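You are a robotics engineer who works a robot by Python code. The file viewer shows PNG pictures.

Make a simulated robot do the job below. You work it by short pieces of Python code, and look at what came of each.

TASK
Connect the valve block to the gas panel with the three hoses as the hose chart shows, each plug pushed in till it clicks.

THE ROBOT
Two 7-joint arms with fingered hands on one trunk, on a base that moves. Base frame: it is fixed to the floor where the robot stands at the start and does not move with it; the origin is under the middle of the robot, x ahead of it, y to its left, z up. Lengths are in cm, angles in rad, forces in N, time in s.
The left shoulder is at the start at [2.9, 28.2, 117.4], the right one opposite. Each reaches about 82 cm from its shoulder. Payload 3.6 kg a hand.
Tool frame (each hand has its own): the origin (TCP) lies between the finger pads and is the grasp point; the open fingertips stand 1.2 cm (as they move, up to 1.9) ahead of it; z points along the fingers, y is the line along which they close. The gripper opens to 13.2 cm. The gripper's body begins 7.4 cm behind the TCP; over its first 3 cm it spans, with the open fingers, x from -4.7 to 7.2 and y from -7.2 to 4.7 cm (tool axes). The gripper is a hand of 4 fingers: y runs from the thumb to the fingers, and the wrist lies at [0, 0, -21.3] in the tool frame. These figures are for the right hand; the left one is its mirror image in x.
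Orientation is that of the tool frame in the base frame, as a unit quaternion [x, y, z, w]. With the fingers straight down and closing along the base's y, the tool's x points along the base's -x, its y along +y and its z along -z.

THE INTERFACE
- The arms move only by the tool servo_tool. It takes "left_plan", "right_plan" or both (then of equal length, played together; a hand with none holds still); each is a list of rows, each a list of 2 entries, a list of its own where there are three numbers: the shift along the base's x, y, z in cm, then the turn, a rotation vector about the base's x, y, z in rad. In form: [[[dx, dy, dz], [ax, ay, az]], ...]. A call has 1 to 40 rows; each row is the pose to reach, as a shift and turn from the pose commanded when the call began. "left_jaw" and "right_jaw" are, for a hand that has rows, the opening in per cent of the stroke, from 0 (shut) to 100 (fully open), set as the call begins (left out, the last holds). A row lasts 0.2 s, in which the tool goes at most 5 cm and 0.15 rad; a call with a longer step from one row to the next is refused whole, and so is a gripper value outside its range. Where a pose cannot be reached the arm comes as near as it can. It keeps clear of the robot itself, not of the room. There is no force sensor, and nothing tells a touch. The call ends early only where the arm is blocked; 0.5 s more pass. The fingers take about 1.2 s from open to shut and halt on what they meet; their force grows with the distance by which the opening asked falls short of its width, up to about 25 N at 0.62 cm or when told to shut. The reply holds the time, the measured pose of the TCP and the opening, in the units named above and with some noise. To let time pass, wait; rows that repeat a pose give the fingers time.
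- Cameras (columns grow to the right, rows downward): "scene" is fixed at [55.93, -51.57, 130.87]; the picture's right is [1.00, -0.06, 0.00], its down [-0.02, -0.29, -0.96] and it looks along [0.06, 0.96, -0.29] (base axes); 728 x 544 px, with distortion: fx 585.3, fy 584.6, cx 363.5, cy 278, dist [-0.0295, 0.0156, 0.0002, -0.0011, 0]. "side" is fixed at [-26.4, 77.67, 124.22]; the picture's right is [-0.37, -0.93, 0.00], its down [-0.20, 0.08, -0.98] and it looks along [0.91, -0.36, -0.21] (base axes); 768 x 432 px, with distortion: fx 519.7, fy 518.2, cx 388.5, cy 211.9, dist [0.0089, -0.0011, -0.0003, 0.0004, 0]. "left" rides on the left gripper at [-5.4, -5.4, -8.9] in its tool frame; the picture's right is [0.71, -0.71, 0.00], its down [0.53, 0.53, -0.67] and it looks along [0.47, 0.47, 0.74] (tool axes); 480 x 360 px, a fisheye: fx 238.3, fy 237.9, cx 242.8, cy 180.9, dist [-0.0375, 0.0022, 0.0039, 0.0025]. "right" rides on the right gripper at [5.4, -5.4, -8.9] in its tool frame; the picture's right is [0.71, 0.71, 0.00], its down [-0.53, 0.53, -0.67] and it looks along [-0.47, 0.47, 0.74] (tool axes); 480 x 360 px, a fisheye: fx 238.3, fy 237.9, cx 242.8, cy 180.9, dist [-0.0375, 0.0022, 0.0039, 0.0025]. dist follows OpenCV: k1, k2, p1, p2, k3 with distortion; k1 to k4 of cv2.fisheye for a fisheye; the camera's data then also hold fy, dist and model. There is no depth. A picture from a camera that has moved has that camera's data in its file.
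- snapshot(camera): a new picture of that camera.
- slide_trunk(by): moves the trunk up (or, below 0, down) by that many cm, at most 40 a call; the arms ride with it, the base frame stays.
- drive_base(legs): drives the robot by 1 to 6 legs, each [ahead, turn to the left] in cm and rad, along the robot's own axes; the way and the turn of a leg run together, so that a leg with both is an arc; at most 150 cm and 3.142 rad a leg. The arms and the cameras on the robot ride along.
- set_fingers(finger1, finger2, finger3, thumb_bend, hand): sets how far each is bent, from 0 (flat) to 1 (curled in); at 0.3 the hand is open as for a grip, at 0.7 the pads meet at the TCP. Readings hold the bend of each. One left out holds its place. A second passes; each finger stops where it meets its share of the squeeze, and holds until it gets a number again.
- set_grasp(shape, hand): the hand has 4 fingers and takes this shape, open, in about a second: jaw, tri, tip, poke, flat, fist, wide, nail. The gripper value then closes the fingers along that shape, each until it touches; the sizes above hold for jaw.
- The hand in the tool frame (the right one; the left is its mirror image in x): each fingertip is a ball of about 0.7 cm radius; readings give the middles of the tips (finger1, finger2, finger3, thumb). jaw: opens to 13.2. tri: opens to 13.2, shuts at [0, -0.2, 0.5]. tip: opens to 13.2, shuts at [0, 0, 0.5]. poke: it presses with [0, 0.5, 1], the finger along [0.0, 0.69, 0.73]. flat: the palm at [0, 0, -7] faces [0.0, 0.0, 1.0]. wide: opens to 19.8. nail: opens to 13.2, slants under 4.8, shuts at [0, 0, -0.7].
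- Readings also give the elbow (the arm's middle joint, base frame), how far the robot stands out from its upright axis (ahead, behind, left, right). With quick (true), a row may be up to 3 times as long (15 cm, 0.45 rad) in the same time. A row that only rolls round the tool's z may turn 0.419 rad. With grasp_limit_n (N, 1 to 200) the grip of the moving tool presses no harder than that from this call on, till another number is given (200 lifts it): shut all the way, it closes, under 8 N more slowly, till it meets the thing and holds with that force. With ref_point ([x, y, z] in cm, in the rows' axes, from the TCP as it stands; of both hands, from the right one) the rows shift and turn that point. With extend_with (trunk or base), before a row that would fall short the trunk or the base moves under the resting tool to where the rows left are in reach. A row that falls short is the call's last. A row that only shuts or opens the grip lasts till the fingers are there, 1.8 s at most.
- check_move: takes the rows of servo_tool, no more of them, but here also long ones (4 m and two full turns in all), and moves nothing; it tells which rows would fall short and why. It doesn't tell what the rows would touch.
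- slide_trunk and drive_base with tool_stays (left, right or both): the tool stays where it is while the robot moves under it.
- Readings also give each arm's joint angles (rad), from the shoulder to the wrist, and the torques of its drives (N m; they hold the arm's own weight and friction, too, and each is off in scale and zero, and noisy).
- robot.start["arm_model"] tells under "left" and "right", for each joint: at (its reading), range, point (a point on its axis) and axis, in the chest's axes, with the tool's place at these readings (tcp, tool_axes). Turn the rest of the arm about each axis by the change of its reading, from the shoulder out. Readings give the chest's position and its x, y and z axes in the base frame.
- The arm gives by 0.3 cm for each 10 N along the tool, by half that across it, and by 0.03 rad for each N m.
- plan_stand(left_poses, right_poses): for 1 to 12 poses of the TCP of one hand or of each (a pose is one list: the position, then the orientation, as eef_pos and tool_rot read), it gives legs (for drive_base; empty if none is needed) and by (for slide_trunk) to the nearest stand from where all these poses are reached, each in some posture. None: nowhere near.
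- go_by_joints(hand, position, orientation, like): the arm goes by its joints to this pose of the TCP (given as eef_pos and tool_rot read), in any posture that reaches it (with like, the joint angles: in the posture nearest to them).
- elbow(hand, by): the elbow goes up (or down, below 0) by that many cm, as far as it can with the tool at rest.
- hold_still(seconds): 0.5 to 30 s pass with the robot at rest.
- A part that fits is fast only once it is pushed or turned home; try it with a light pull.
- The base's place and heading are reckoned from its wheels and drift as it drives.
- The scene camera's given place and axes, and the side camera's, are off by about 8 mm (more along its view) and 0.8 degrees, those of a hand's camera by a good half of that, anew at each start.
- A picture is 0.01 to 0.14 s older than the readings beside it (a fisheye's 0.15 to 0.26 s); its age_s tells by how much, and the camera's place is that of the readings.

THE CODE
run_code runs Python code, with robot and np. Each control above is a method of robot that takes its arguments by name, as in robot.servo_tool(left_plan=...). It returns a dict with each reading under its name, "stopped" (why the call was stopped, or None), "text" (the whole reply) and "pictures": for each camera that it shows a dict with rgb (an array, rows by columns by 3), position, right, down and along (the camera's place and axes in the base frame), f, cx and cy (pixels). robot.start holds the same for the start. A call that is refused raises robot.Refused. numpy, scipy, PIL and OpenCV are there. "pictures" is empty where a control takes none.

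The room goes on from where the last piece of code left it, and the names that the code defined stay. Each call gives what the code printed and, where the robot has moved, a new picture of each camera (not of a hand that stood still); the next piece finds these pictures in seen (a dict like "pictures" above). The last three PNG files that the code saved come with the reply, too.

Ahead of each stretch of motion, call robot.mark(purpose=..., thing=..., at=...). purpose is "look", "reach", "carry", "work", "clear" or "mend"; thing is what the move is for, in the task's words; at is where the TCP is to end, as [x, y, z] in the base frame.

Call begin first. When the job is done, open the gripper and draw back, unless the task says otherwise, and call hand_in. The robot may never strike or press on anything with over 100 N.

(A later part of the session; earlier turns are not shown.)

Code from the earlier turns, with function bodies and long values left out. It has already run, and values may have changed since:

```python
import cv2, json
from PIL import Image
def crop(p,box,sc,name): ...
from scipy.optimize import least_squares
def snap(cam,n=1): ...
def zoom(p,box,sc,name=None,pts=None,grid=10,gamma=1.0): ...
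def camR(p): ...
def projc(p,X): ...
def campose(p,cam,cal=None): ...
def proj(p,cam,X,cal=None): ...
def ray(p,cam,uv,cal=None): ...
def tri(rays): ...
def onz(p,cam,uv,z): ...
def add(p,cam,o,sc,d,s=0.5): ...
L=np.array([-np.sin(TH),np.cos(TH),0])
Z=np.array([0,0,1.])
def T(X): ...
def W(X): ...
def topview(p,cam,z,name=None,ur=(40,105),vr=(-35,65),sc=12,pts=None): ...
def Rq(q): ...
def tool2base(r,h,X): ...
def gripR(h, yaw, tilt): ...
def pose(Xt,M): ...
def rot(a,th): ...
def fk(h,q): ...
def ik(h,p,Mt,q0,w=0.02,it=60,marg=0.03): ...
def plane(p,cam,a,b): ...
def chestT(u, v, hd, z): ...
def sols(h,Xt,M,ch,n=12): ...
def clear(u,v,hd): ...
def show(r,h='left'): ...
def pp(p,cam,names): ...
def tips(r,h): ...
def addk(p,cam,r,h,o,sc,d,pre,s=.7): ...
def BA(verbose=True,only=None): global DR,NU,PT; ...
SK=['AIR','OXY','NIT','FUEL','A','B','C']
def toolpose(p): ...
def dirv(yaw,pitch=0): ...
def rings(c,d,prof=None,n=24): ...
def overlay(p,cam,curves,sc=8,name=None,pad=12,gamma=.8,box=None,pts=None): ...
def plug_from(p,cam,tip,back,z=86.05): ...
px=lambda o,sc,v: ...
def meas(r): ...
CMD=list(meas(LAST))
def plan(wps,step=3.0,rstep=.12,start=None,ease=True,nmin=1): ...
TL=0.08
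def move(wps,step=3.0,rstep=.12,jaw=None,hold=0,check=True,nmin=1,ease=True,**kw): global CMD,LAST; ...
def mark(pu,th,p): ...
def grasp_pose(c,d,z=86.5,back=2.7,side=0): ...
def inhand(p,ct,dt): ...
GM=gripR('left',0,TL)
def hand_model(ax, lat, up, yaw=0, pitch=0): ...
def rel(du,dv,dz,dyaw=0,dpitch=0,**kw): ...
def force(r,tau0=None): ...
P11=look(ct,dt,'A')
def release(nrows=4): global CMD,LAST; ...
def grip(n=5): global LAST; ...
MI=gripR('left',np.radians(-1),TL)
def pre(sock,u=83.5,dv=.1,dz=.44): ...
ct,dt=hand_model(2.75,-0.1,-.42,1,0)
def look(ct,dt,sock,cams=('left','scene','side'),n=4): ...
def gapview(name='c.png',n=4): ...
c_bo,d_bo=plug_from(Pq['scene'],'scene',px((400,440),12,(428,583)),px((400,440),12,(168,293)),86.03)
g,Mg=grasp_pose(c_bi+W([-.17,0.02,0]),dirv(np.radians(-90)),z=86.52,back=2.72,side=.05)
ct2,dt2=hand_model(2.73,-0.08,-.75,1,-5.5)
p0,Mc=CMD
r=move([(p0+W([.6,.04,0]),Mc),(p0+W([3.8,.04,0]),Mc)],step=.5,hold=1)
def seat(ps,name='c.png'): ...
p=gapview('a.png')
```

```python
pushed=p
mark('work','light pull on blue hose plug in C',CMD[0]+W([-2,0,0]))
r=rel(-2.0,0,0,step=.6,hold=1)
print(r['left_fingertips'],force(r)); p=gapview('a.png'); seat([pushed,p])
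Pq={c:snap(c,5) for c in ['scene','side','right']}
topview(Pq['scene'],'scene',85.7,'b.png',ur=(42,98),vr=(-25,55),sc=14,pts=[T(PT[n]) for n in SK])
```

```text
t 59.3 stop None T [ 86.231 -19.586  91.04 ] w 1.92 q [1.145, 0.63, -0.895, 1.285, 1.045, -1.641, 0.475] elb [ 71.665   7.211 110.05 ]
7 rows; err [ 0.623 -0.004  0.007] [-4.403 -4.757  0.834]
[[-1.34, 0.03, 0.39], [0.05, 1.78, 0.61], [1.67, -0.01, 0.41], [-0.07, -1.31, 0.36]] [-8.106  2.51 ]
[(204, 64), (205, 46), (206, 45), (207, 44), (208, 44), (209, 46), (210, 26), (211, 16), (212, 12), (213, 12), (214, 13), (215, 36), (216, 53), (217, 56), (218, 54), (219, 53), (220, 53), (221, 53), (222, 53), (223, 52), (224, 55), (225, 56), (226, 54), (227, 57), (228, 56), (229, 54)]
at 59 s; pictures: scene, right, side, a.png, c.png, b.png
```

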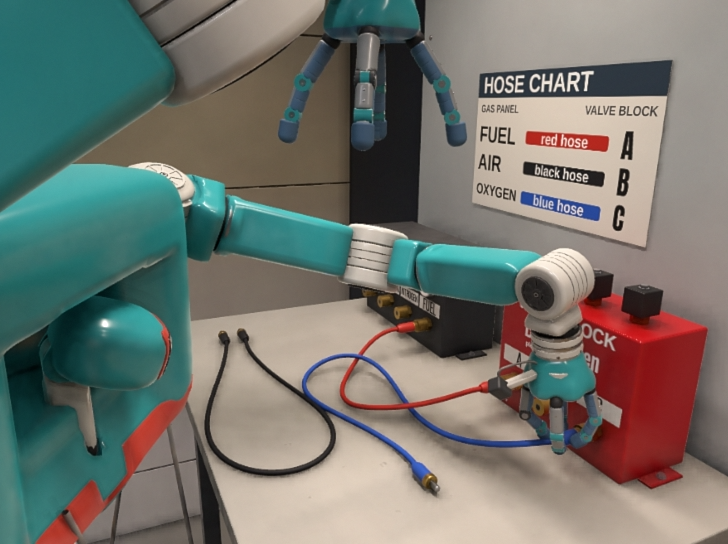

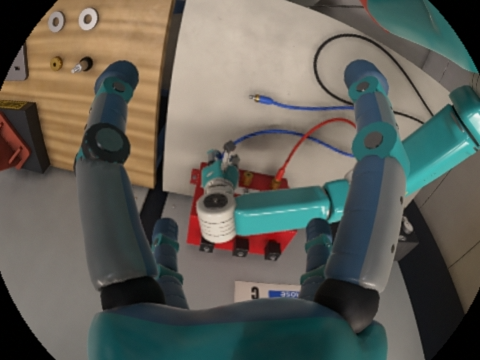

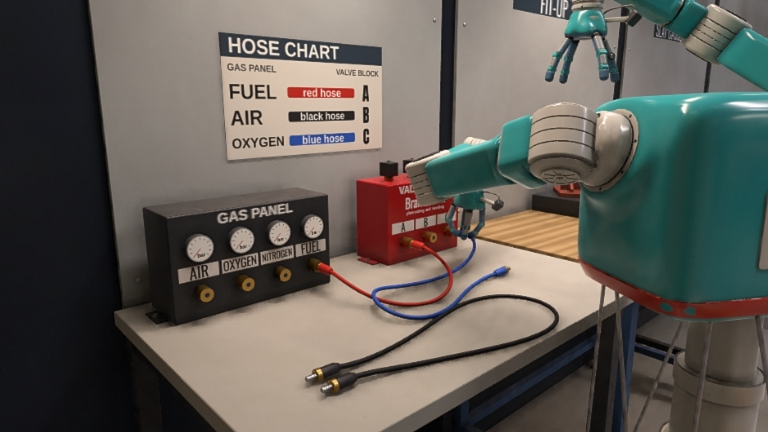

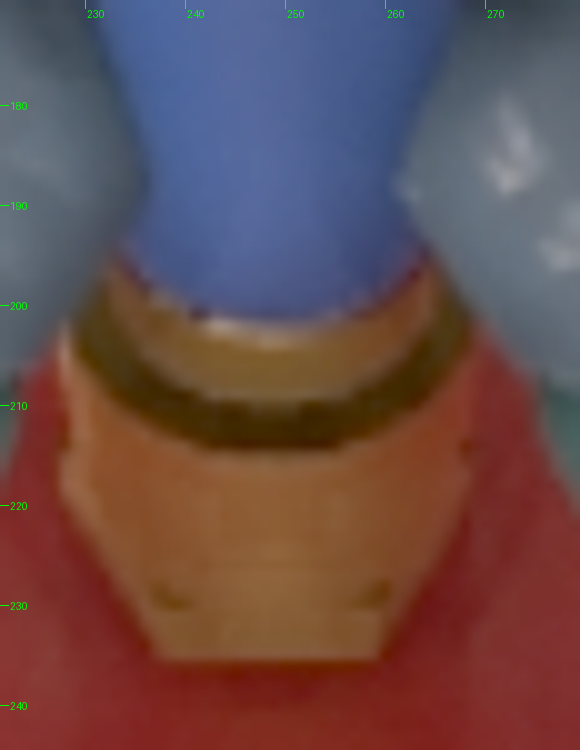

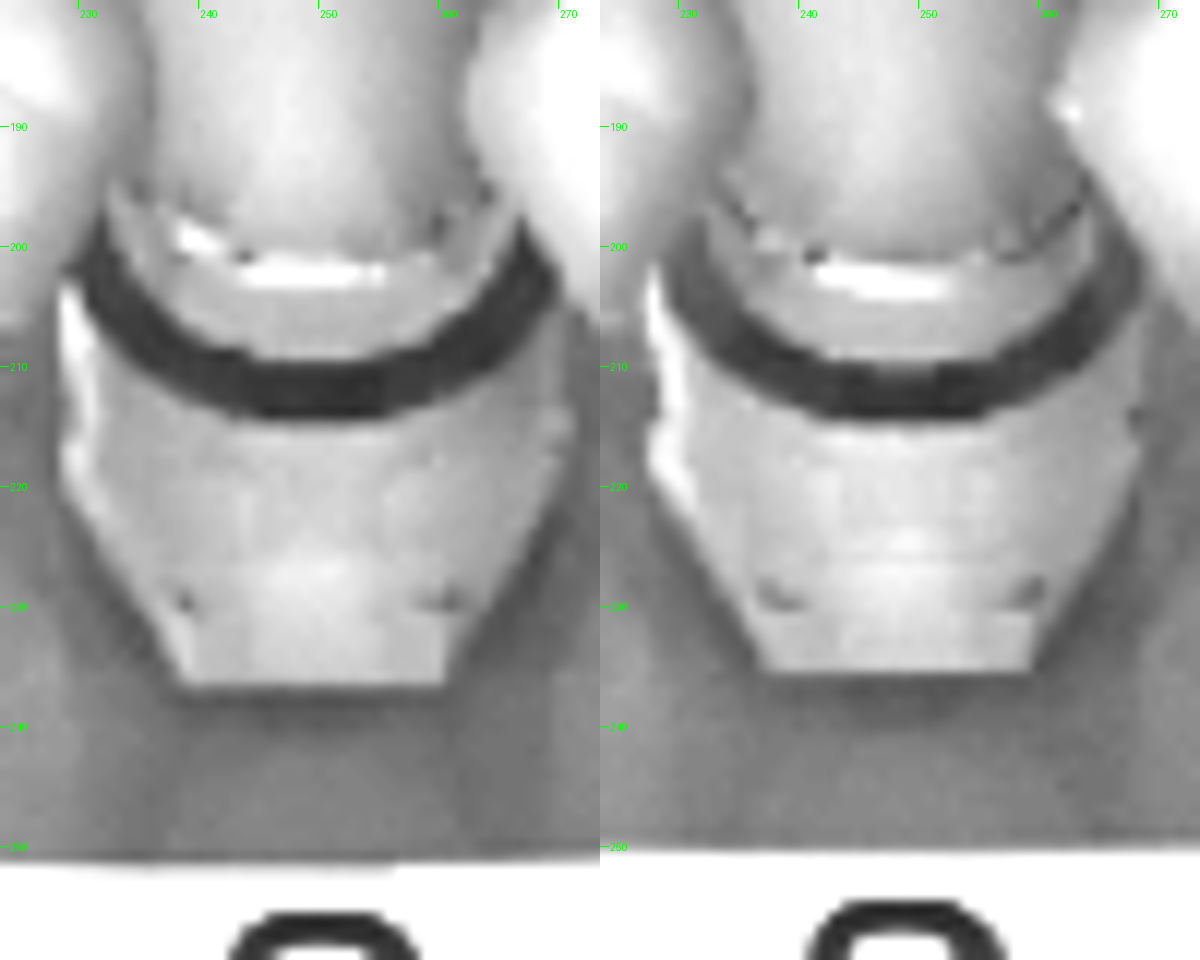

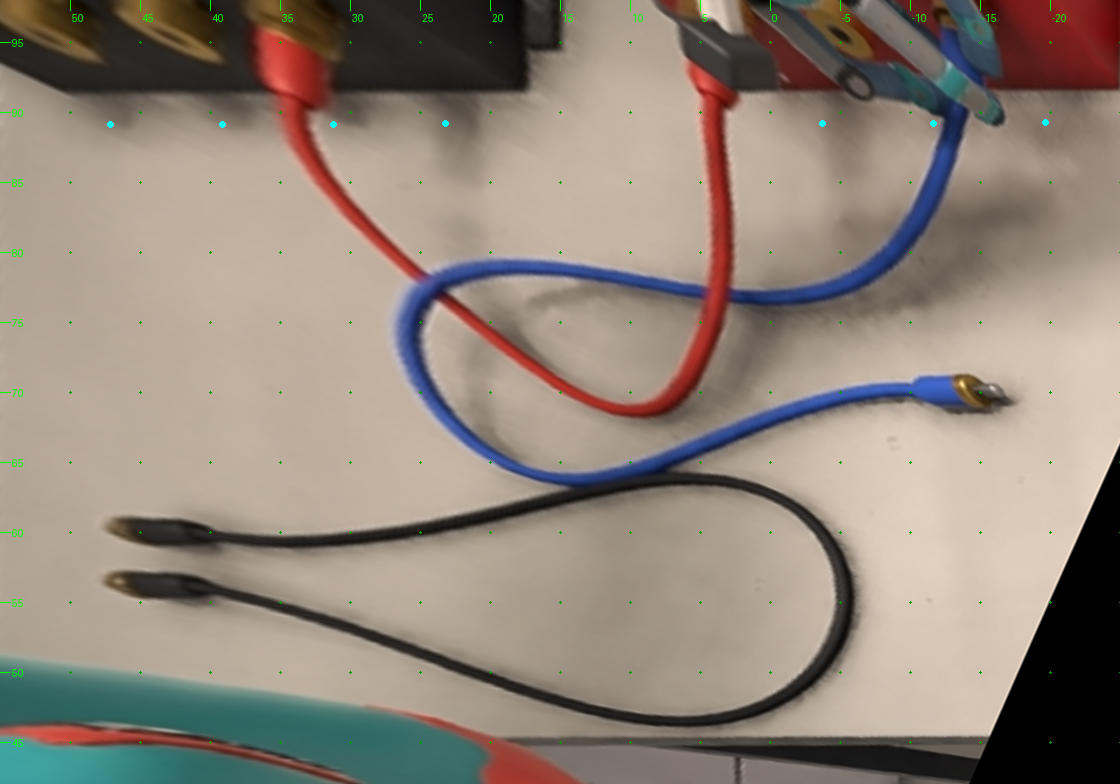

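```python
zoom(Pq['scene'],(400,440,480,505),10,'b.png',gamma=.8)
mark('clear','blue hose plug in C',CMD[0]+W([-2,0,5]))
r=release(2)
g,Mg=grasp_pose(c_bo+W([-.1,.05,0]),dirv(np.radians(-90)),z=86.52,back=2.72)
mark('reach','second blue hose plug',g)
p0=CMD[0]
r=move([(p0+W([-1.2,0,3.6]),CMD[1]),(W([79,-17,95.5]),gripR('left',np.radians(-30),TL)),(W([71,-12.8,93]),gripR('left',np.radians(-83),TL)),(g+[0,0,3.2],Mg)],step=3,rstep=.135,hold=1)
Pq={c:snap(c,4) for c in ['left']}
overlay(Pq['left'],'left',rings(c_bo,d_bo),6,'a.png',box=[160,60,340,230])
print(T(toolpose(Pq['left'])[0]),r['left_fingertips'])
```

```text
t 60.2 stop None T [ 85.912 -19.671  91.   ] w 5.25 q [1.143, 0.63, -0.895, 1.283, 1.051, -1.641, 0.473] elb [ 71.598   7.289 109.68 ]
[[-3.21, -0.01, 0.46], [-0.04, 3.28, 0.55], [3.31, 0.0, 0.52], [-0.02, -3.37, 0.44]]
t 63.8 stop None T [ 69.651 -12.233  89.61 ] w 5.19 q [0.934, 0.918, -0.939, 2.025, 1.271, -1.611, -0.641] elb [ 71.179  18.23  108.66 ]
17 rows; err [-0.01  0.04 -0.11] [ 4.523  0.748 -1.709]
box [160, 60, 340, 230] sc 6
[ 69.633 -12.387  89.588] [[-3.21, -0.01, 0.46], [0.03, 3.18, 0.43], [3.18, -0.02, 0.47], [0.0, -3.25, 0.54]]
at 64 s; pictures: scene, left, side, b.png, a.png
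```

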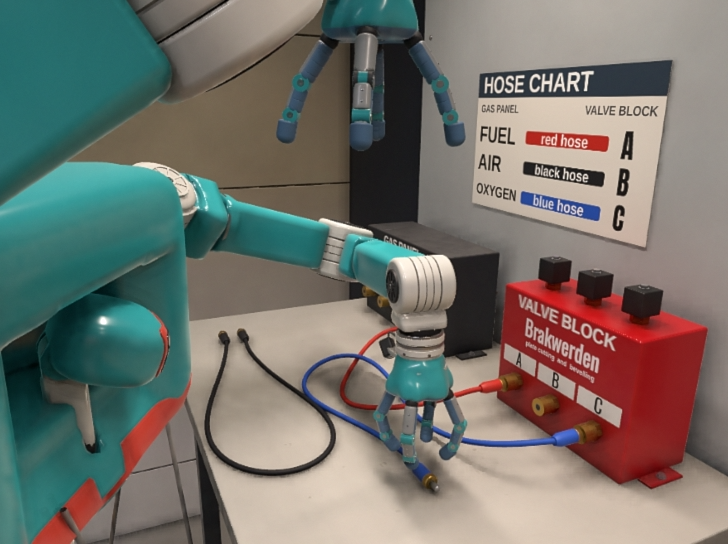

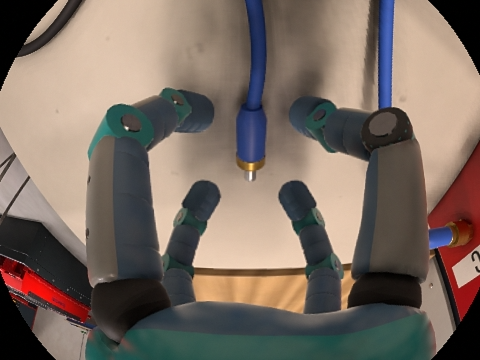

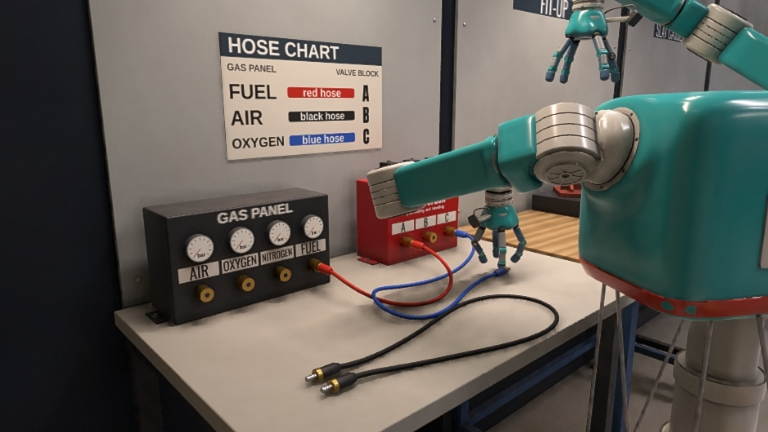

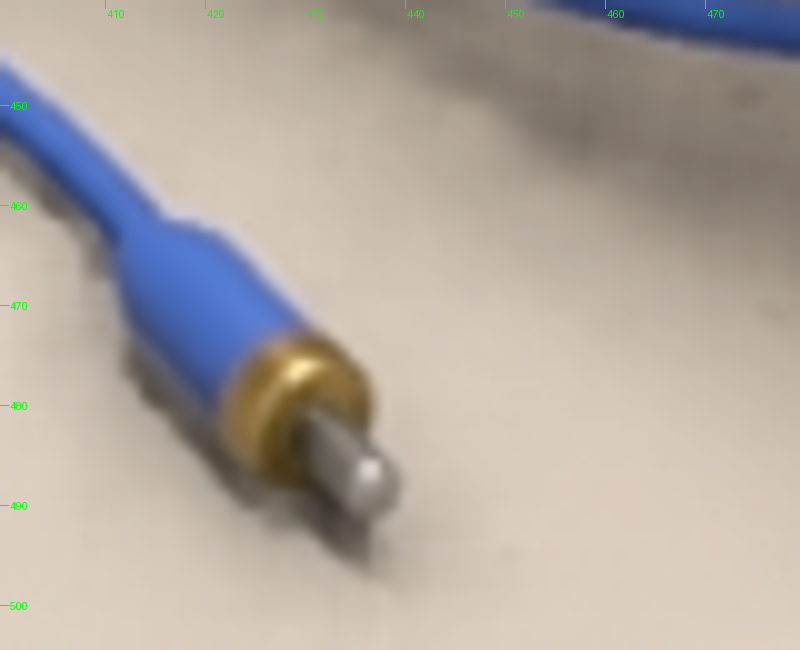

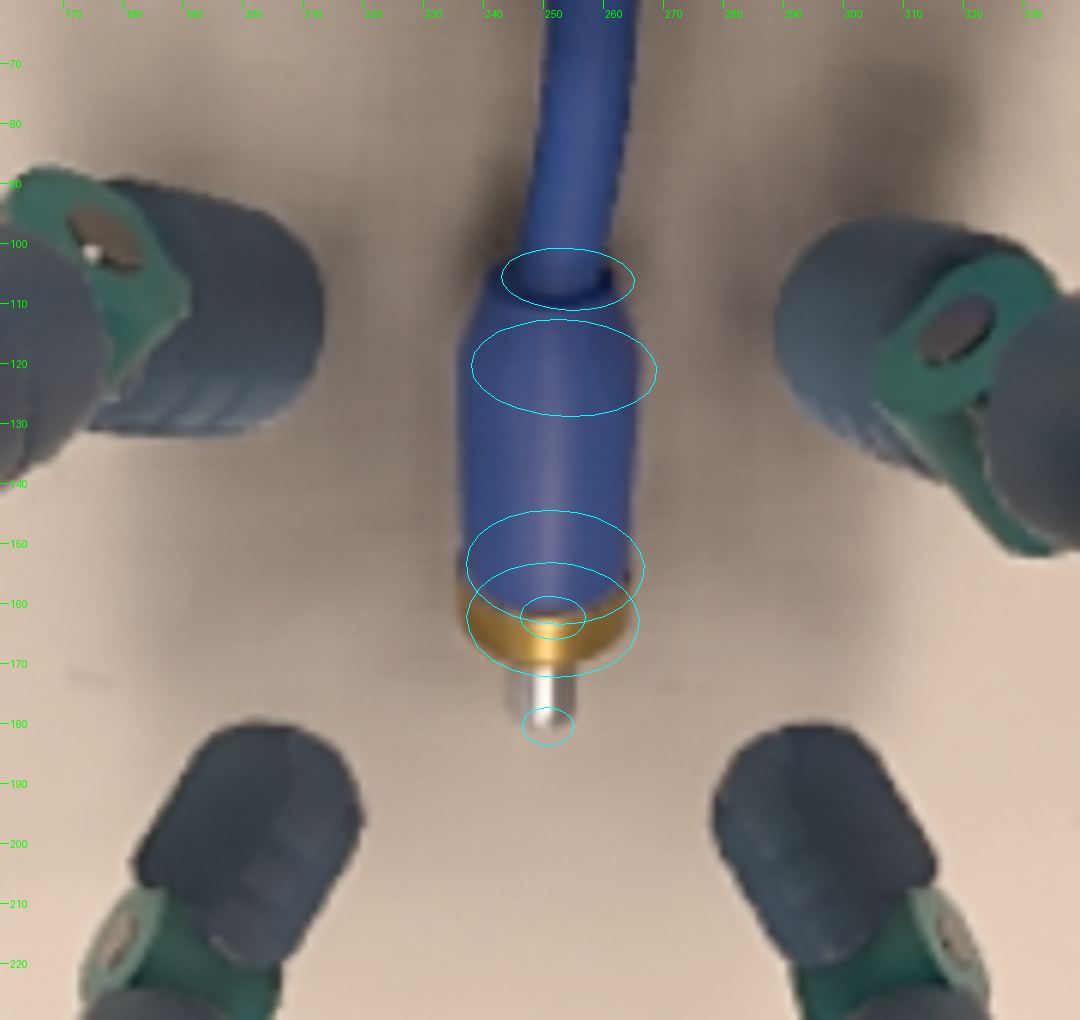

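```python
g=g+W([.08,0,0])
r=move([(g,Mg)],step=1.5)
r=grip(5)
zoom(snap('left',3),(180,90,320,240),6,'a.png',gamma=.7)
wps=[(g+W([0,.3,3]),gripR('left',np.radians(-88),TL)),(W([69.5,-3,97]),gripR('left',np.radians(-68),TL)),(W([69.5,17,104]),gripR('left',np.radians(-25),TL)),(W([72,36,103]),gripR('left',np.radians(-3),TL)),(W([77,41,96]),MI)]
print(robot.check_move(left_plan=plan(wps,2.8,.12))['text'])
```

```text
t 65.2 stop None T [ 69.931 -12.571  86.55 ] w 5.18 q [0.89, 0.894, -0.979, 1.984, 1.204, -1.559, -0.665] elb [ 70.925  18.207 107.22 ]
5 rows; err [ 0.19  -0.298  0.03 ] [ 5.601  2.431 -1.776]
t 66.7 stop None T [ 69.903 -12.561  86.57 ] w 2.0 q [0.89, 0.894, -0.977, 1.984, 1.204, -1.56, -0.663] elb [ 70.925  18.207 107.22 ]
[[-1.88, -0.02, 0.59], [0.02, 2.06, 0.59], [2.02, -0.05, 0.59], [-0.05, -1.61, 0.57]] [0.63, 0.61, 0.62, 0.65]
every row is in reach
left fingertips at the last pose, as now bent (base frame): [[57.4, 63.4, 95.2], [60.1, 64.1, 95.4], [59.1, 66.8, 95.4], [56.8, 65.7, 95.2]]
at 67 s; pictures: scene, left, side, a.png
```

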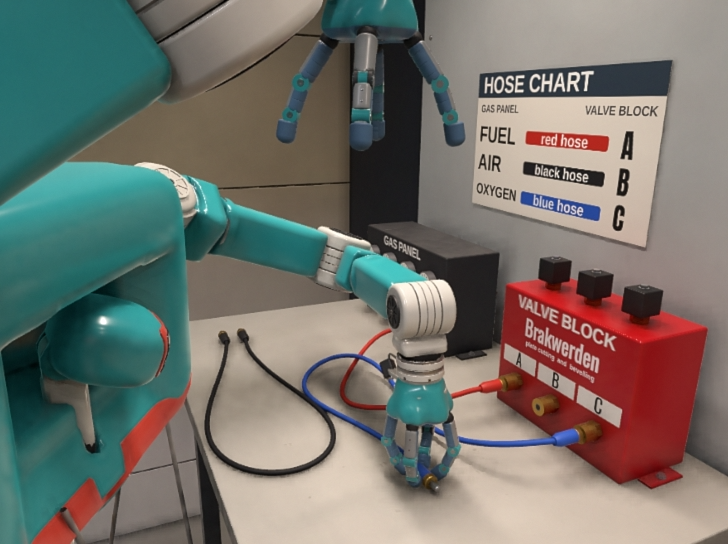

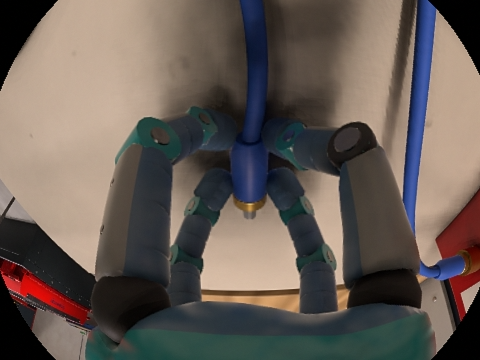

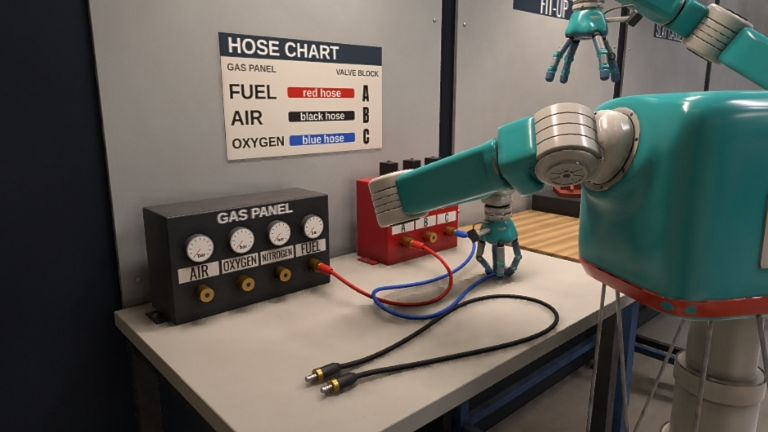

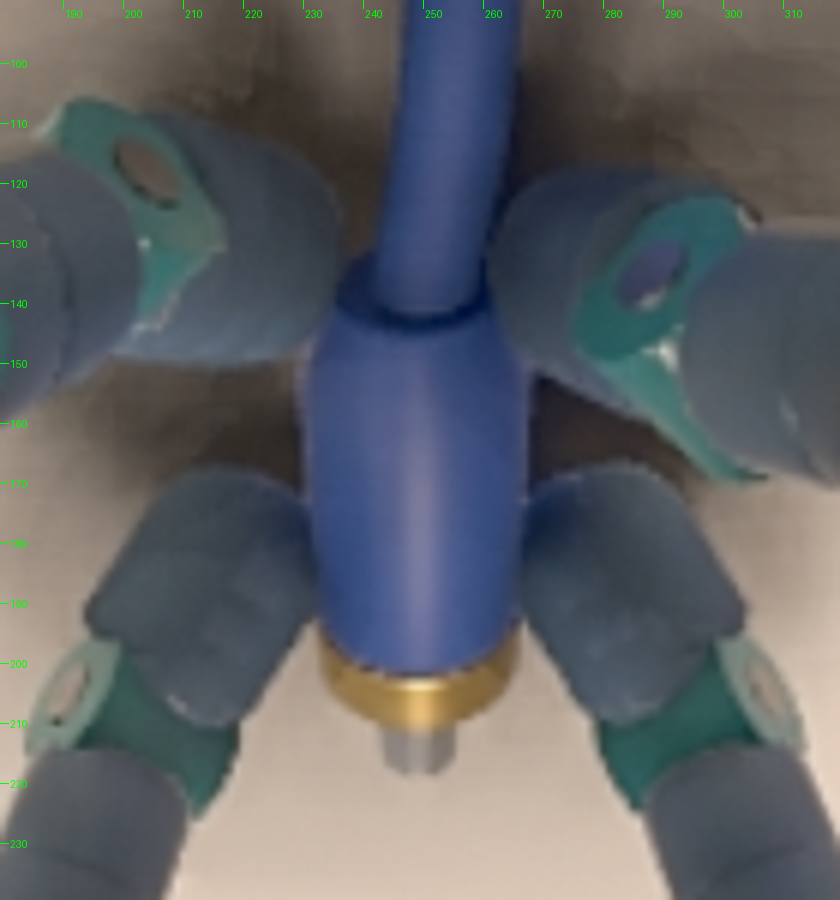

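```python
r=robot.hold_still(seconds=.6); LAST=r; print(r['left_fingertips'])
zoom(snap('left',2),(180,90,320,240),5,'b.png',gamma=.7)
mark('carry','second blue hose plug to OXYGEN',pre('OXY'))
if r['left_fingertips'][1][1]<1.9:
    r=move(wps,step=2.8,rstep=.12,hold=0)
    zoom(snap('left',2),(180,90,320,240),5,'a.png',gamma=.7); print(r['left_fingertips'],force(r))
```

```text
[[-1.49, -0.01, 0.38], [0.0, 1.76, 0.44], [1.7, 0.04, 0.36], [0.02, -1.4, 0.41]]
t 73.0 stop None T [77.102 40.785 95.83 ] w 2.19 q [0.721, 2.224, -1.477, 1.698, 2.171, -0.867, -0.806] elb [ 51.237  38.368 132.87 ]
26 rows; err [ 0.102 -0.215 -0.17 ] [ 3.457  2.704 -2.978]
[[-1.49, -0.01, 0.38], [0.0, 1.76, 0.44], [1.7, 0.04, 0.36], [0.02, -1.24, 0.35]] [-0.33   0.554]
at 73 s; pictures: scene, left, side, b.png, a.png
```

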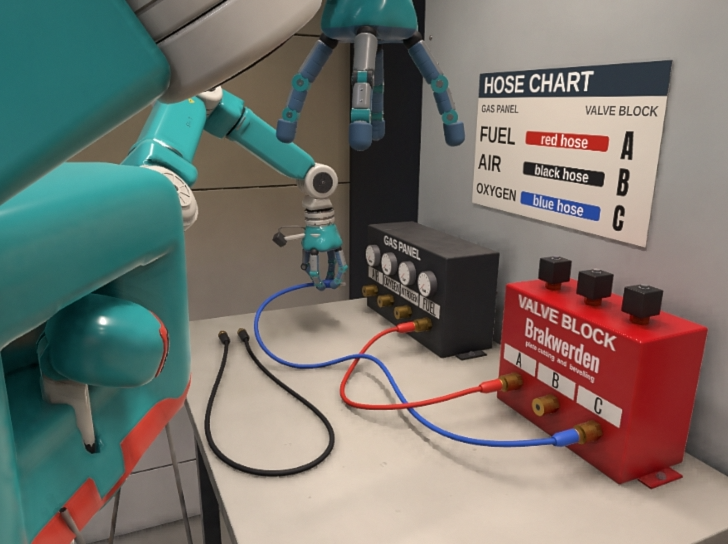

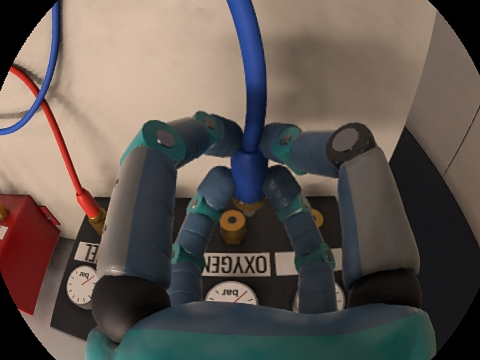

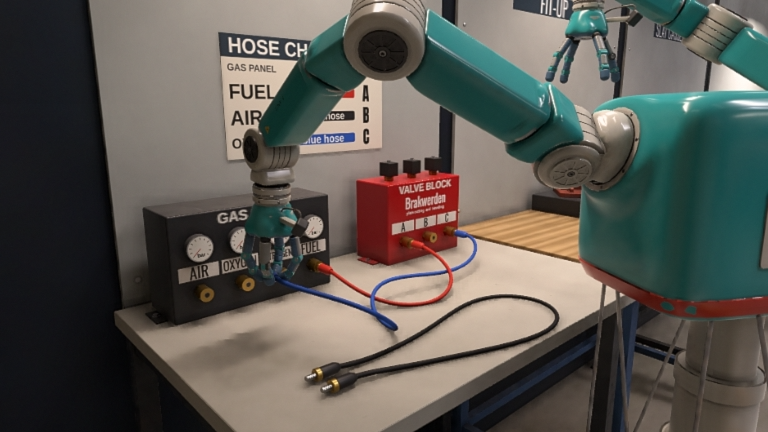

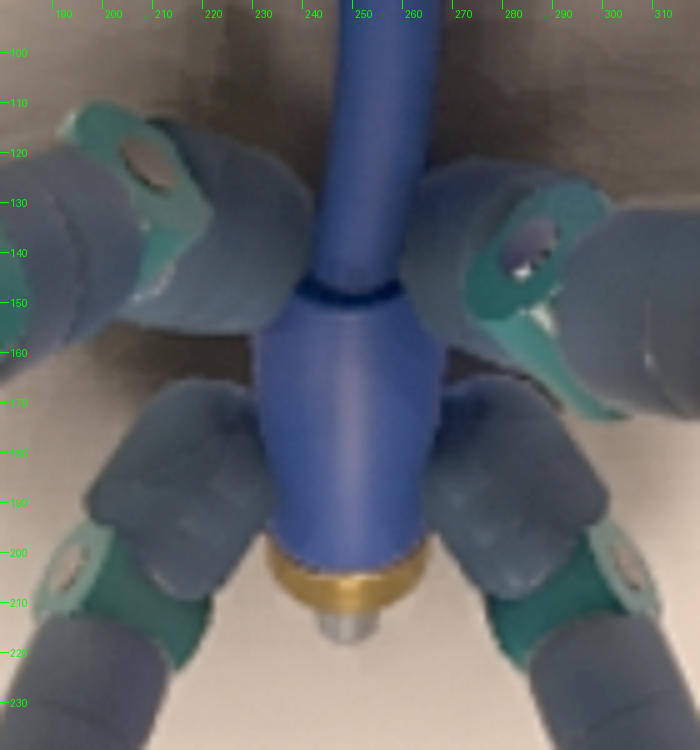

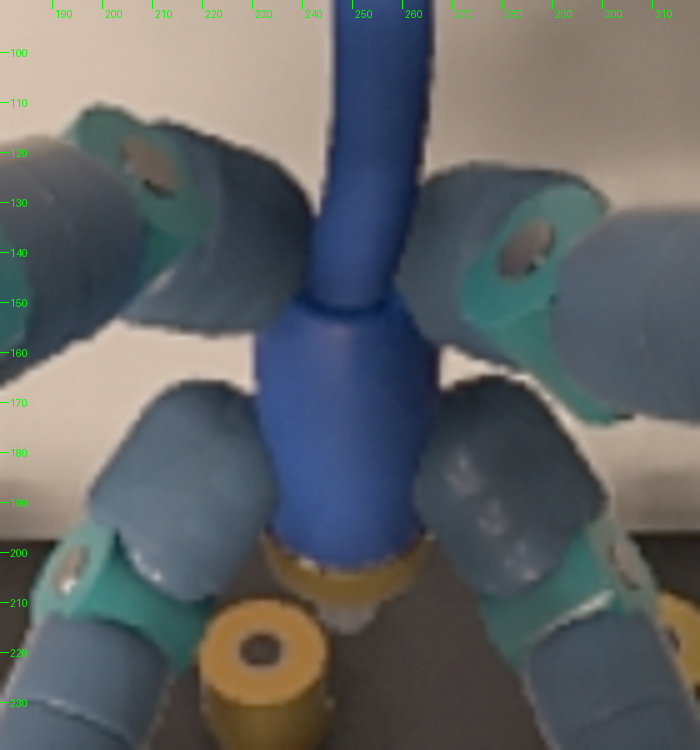

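```python
def fit_inhand(obs,xs):
    # obs: rows of the top edges of back end, collar back, collar front, pin end; xs: columns of back end and pin
    p=dict(P11['left']); t1,M1=toolpose(p)
    def pred(x):
        c,d=hand_model(*x); c=t1+M1@c; d=M1@d
        uv=[proj(p,'left',k) for k in rings(c,d,[(-4.15,.6),(-.75,.93),(0,.93),(1.7,.3)],48)]
        return np.array([k[:,1].max() for k in uv]),np.array([(k[:,0].max()+k[:,0].min())/2 for k in (uv[0],uv[3])])
    ref=pred([2.75,-.11,-.42,1.8,0])[0]-np.array([150,206,214,222])
    def f(x):
        y,u=pred(x); return np.r_[(y-ref-obs)/.5,(u-xs)/.5,(x[0]-2.75)/.05]
    s=least_squares(f,[2.75,-.1,-.42,1,0]); print('in hand',s.x,s.fun); return s.x
fit_inhand([151,202,209.5,215.5],[248.8,249.2])
x=fit_inhand([153,203.3,210.8,216],[248.3,249])
def aim(x,sock,gap=1.1):
    c,d=hand_model(*x); M=rot(Z,np.radians(-x[3]))@rot(-L,np.radians(-x[4]))@GM
    tip=M@(c+1.7*d); return PT[sock]+W([-gap,-.06,0.0])-tip,M,c,d
pO,MO,ct2,dt2=aim(x,'OXY'); print(T(pO))
r=move([(pO+W([-2.2,.2,.6]),MO),(pO,MO)],step=2.0,hold=2)
Pq=look(ct2,dt2,'OXY'); print(r['left_fingertips'],force(r))
```

```text
in hand [ 2.754 -0.071 -0.785  1.526 -4.763] [-0.179  0.594 -0.271 -0.172 -0.     0.001  0.078]
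in hand [ 2.751 -0.088 -0.715  1.63  -5.498] [-0.077  0.62  -0.631  0.083 -0.     0.     0.014]
[83.53  39.237 90.941]
t 74.8 stop None T [83.814 38.927 91.06 ] w 2.19 q [0.714, 2.014, -1.461, 1.552, 2.103, -0.742, -0.738] elb [ 56.207  38.378 128.72 ]
9 rows; err [ 0.284 -0.311  0.119] [ 0.333 -0.798 -0.592]
tcp [83.646 39.012 91.1  ] [83.814 38.927 91.06 ] tip [88.233 38.799 90.635] dir [ 1.    -0.001  0.001] socket [89.133 39.13  90.493]
box [209, 113, 292, 254] sc 7
box [340, 285, 392, 318] sc 14
box [231, 267, 280, 305] sc 14
[[-1.49, -0.01, 0.38], [0.0, 1.76, 0.44], [1.7, 0.04, 0.36], [0.02, -1.24, 0.35]] [ 0.385 -0.587]
at 75 s; pictures: scene, left, side, a.png, b.png, c.png
```

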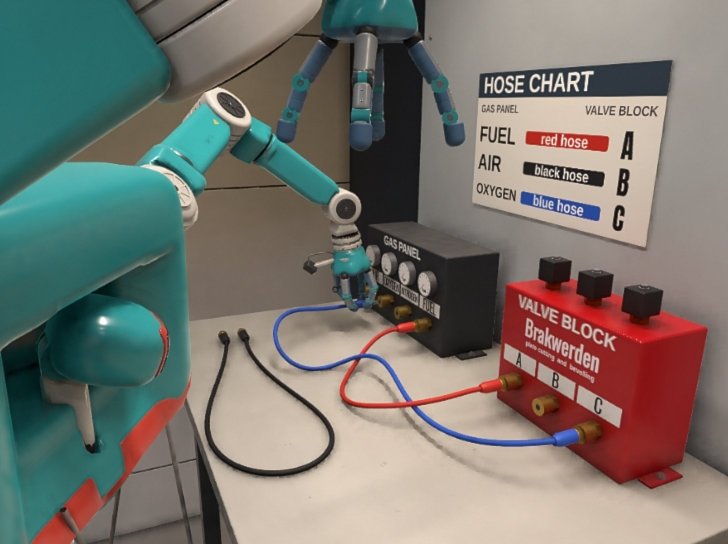

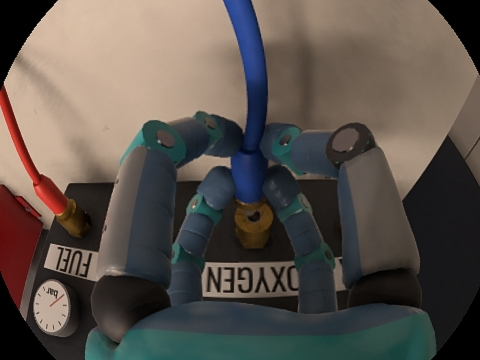

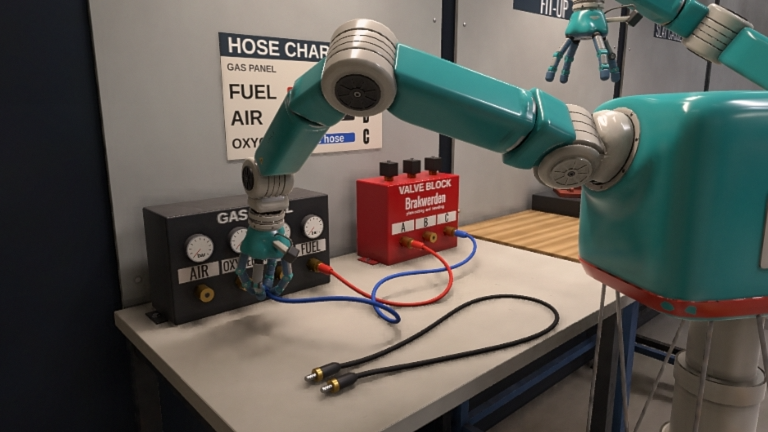

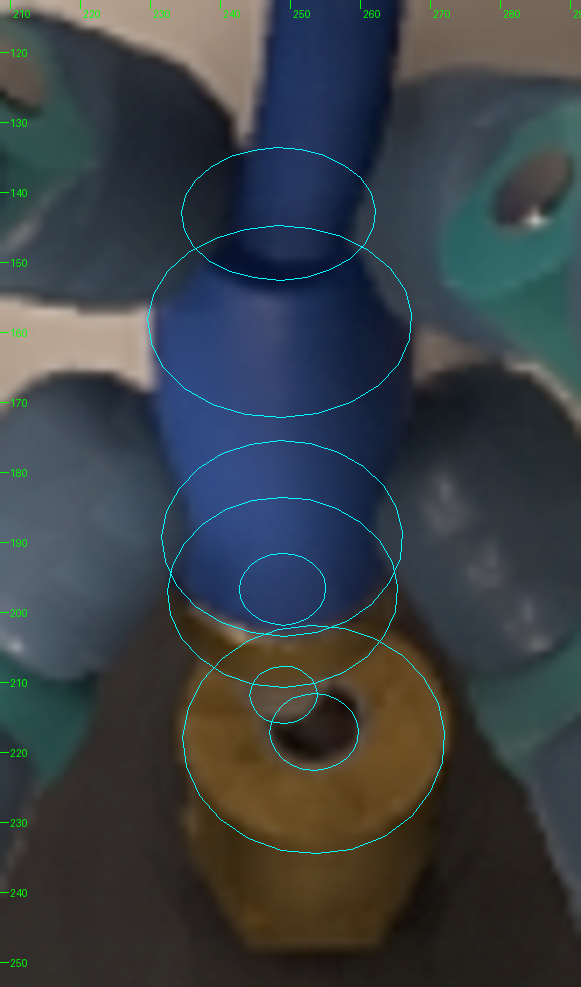

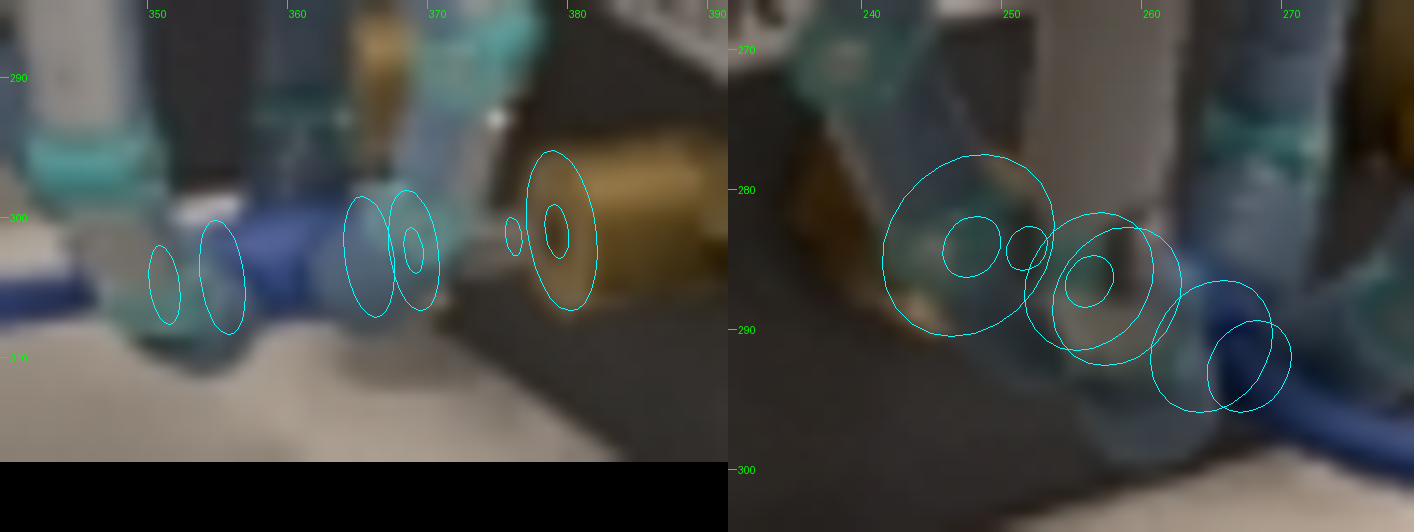

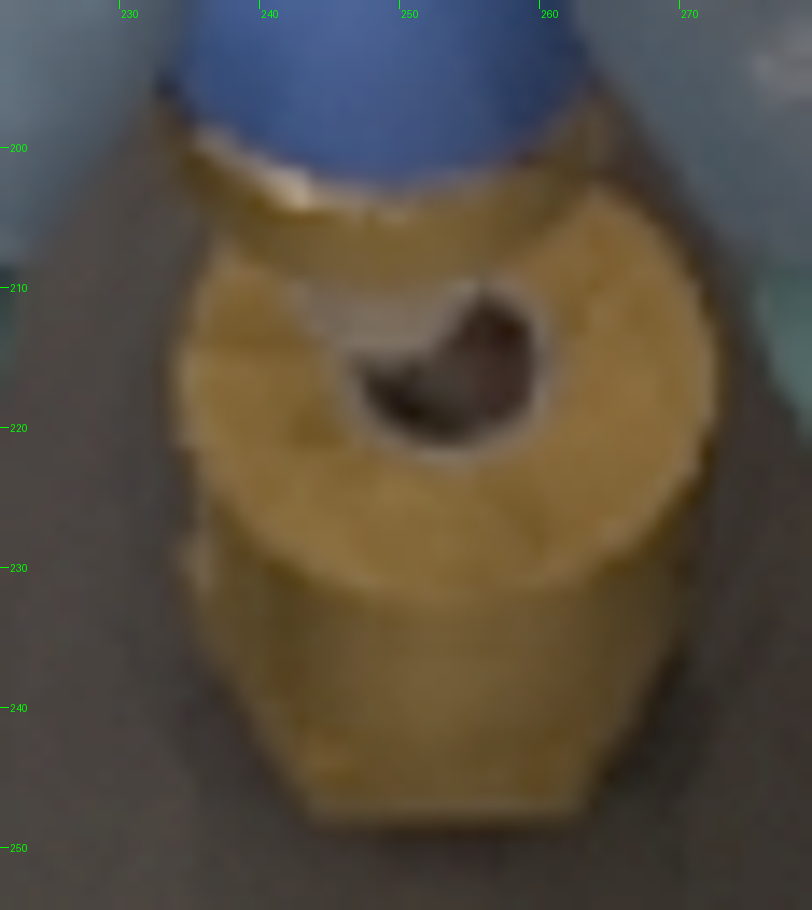

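```python
mark('work','push blue hose plug into OXYGEN',pre('OXY',86.3))
r=rel(.3,.28,-.04,step=.25,hold=1)
Pq=look(ct2,dt2,'OXY'); print(r['left_fingertips'],force(r))
```

```text
t 75.5 stop None T [83.953 39.334 90.87 ] w 2.19 q [0.712, 2.004, -1.464, 1.531, 2.117, -0.744, -0.757] elb [ 56.126  38.013 128.07 ]
3 rows; err [ 0.123 -0.184 -0.031] [-0.066  1.153 -0.632]
tcp [83.905 39.392 90.924] [83.953 39.334 90.87 ] tip [88.431 39.191 90.444] dir [ 1.    -0.001 -0.001] socket [89.133 39.13  90.493]
box [208, 113, 287, 255] sc 7
box [340, 285, 392, 318] sc 14
box [231, 267, 278, 307] sc 14
[[-1.49, -0.01, 0.38], [0.0, 1.76, 0.44], [1.7, 0.04, 0.36], [0.02, -1.24, 0.35]] [-0.095  0.005]
at 76 s; pictures: scene, left, side, a.png, b.png, c.png
```

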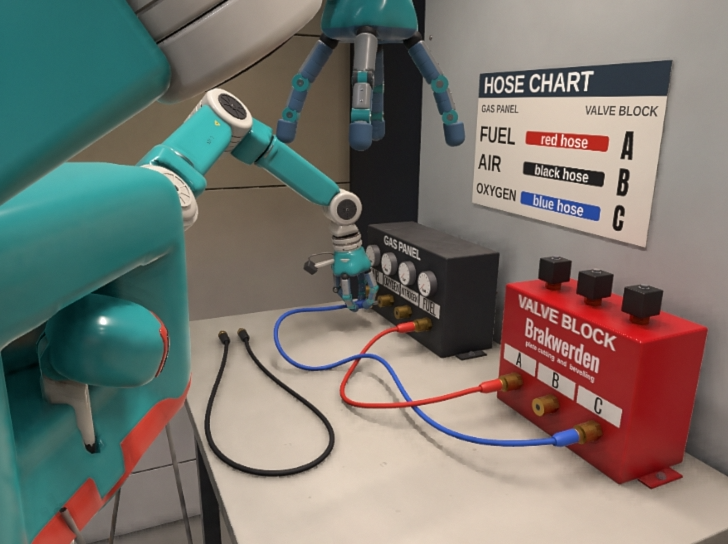

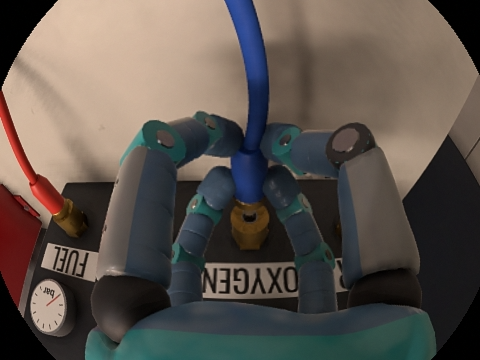

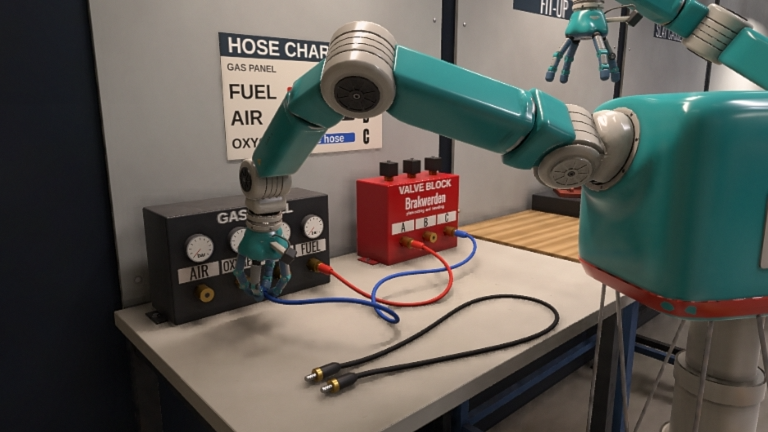

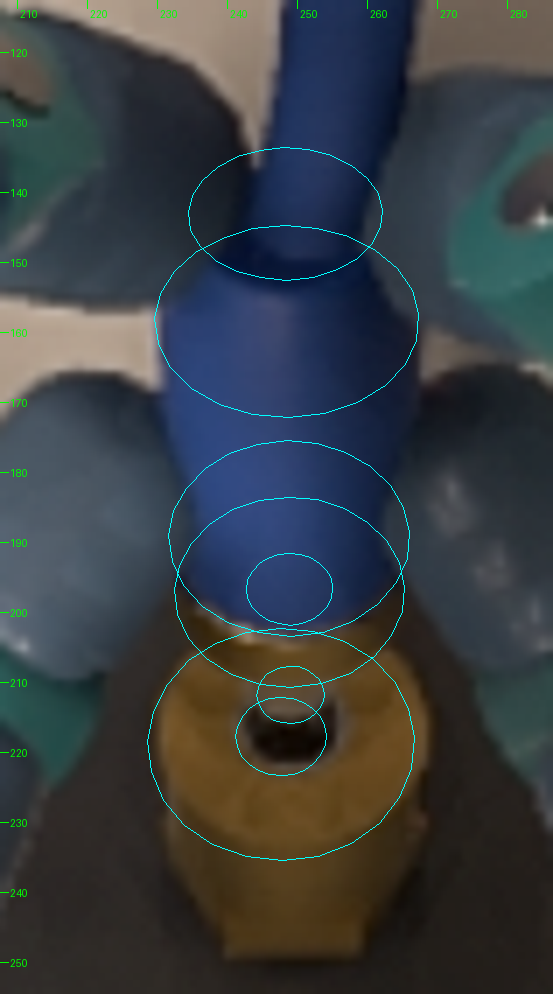

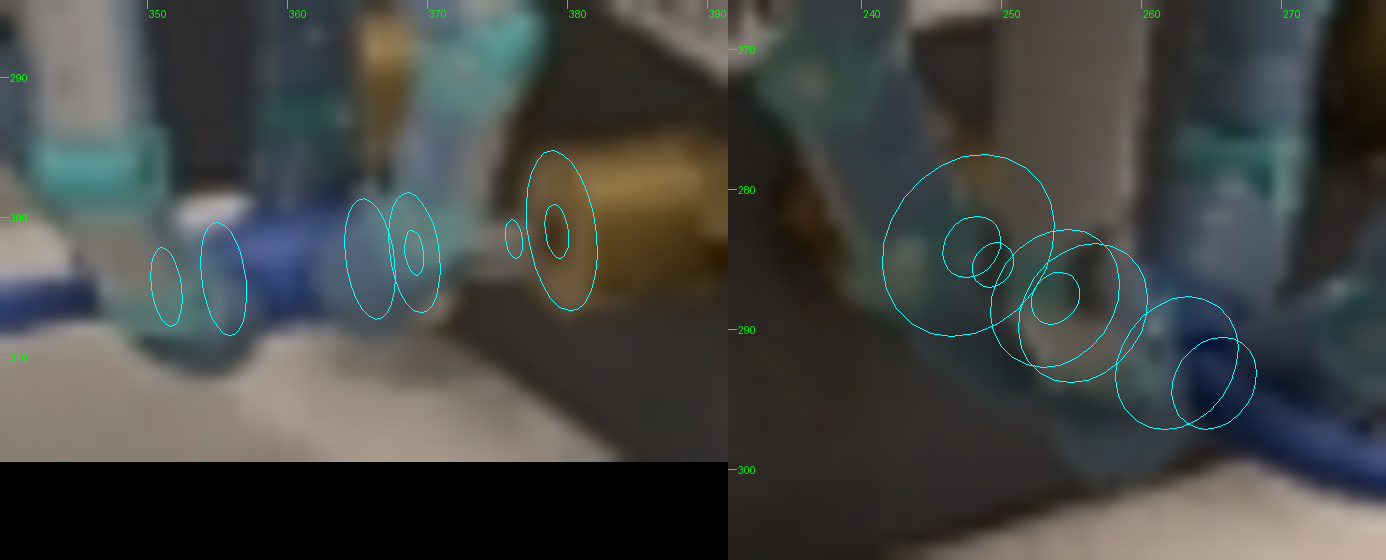

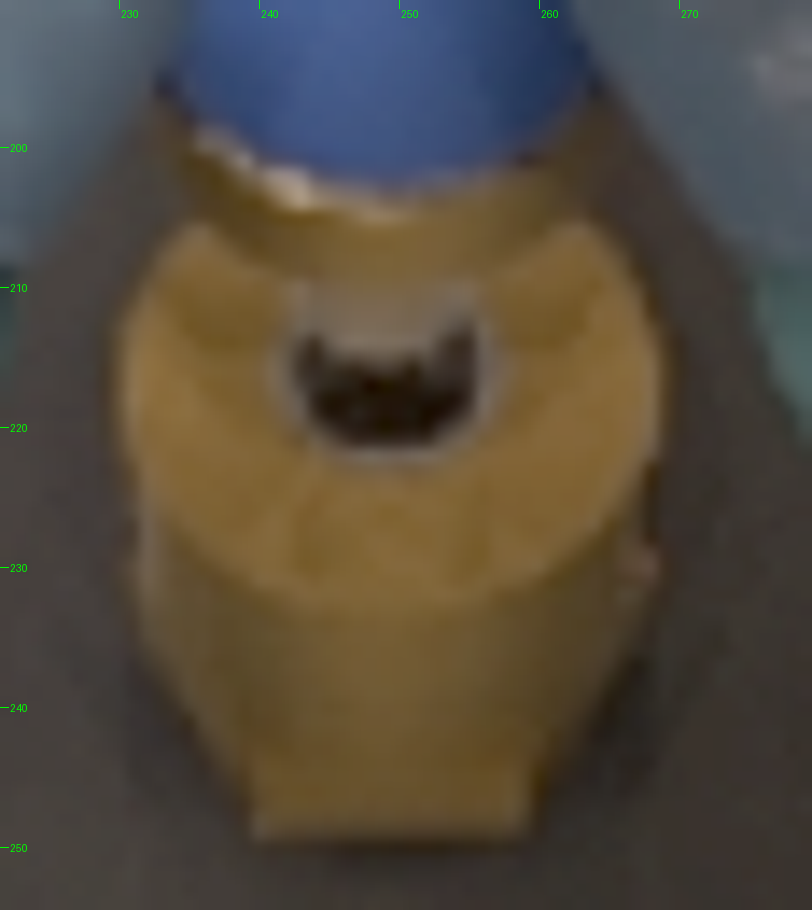

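```python
p0,Mc=CMD
r=move([(p0+W([.5,0,.06]),Mc),(p0+W([3.72,0,.06]),Mc)],step=.5,hold=1)
print(r['left_fingertips'],force(r)); p=gapview('a.png'); seat([pushed,p])
```

```text
t 77.8 stop None T [86.161 39.308 90.95 ] w 2.19 q [0.735, 1.915, -1.429, 1.388, 2.115, -0.845, -0.784] elb [ 57.967  37.686 126.25 ]
11 rows; err [-1.389 -0.21  -0.011] [-0.71  25.433 -3.516]
[[-1.49, -0.01, 0.38], [0.0, 1.76, 0.44], [1.62, 0.0, 0.35], [0.02, -1.24, 0.35]] [30.783  4.765]
[(204, 51), (205, 52), (206, 37), (207, 33), (208, 32), (209, 31), (210, 33), (211, 28), (212, 21), (213, 19), (214, 19), (215, 20), (216, 23), (217, 31), (218, 41), (219, 41), (220, 40), (221, 39), (222, 39), (223, 38), (224, 39), (225, 39), (226, 37), (227, 40), (228, 40), (229, 41)]
at 78 s; pictures: scene, right, left, side, a.png, c.png
```

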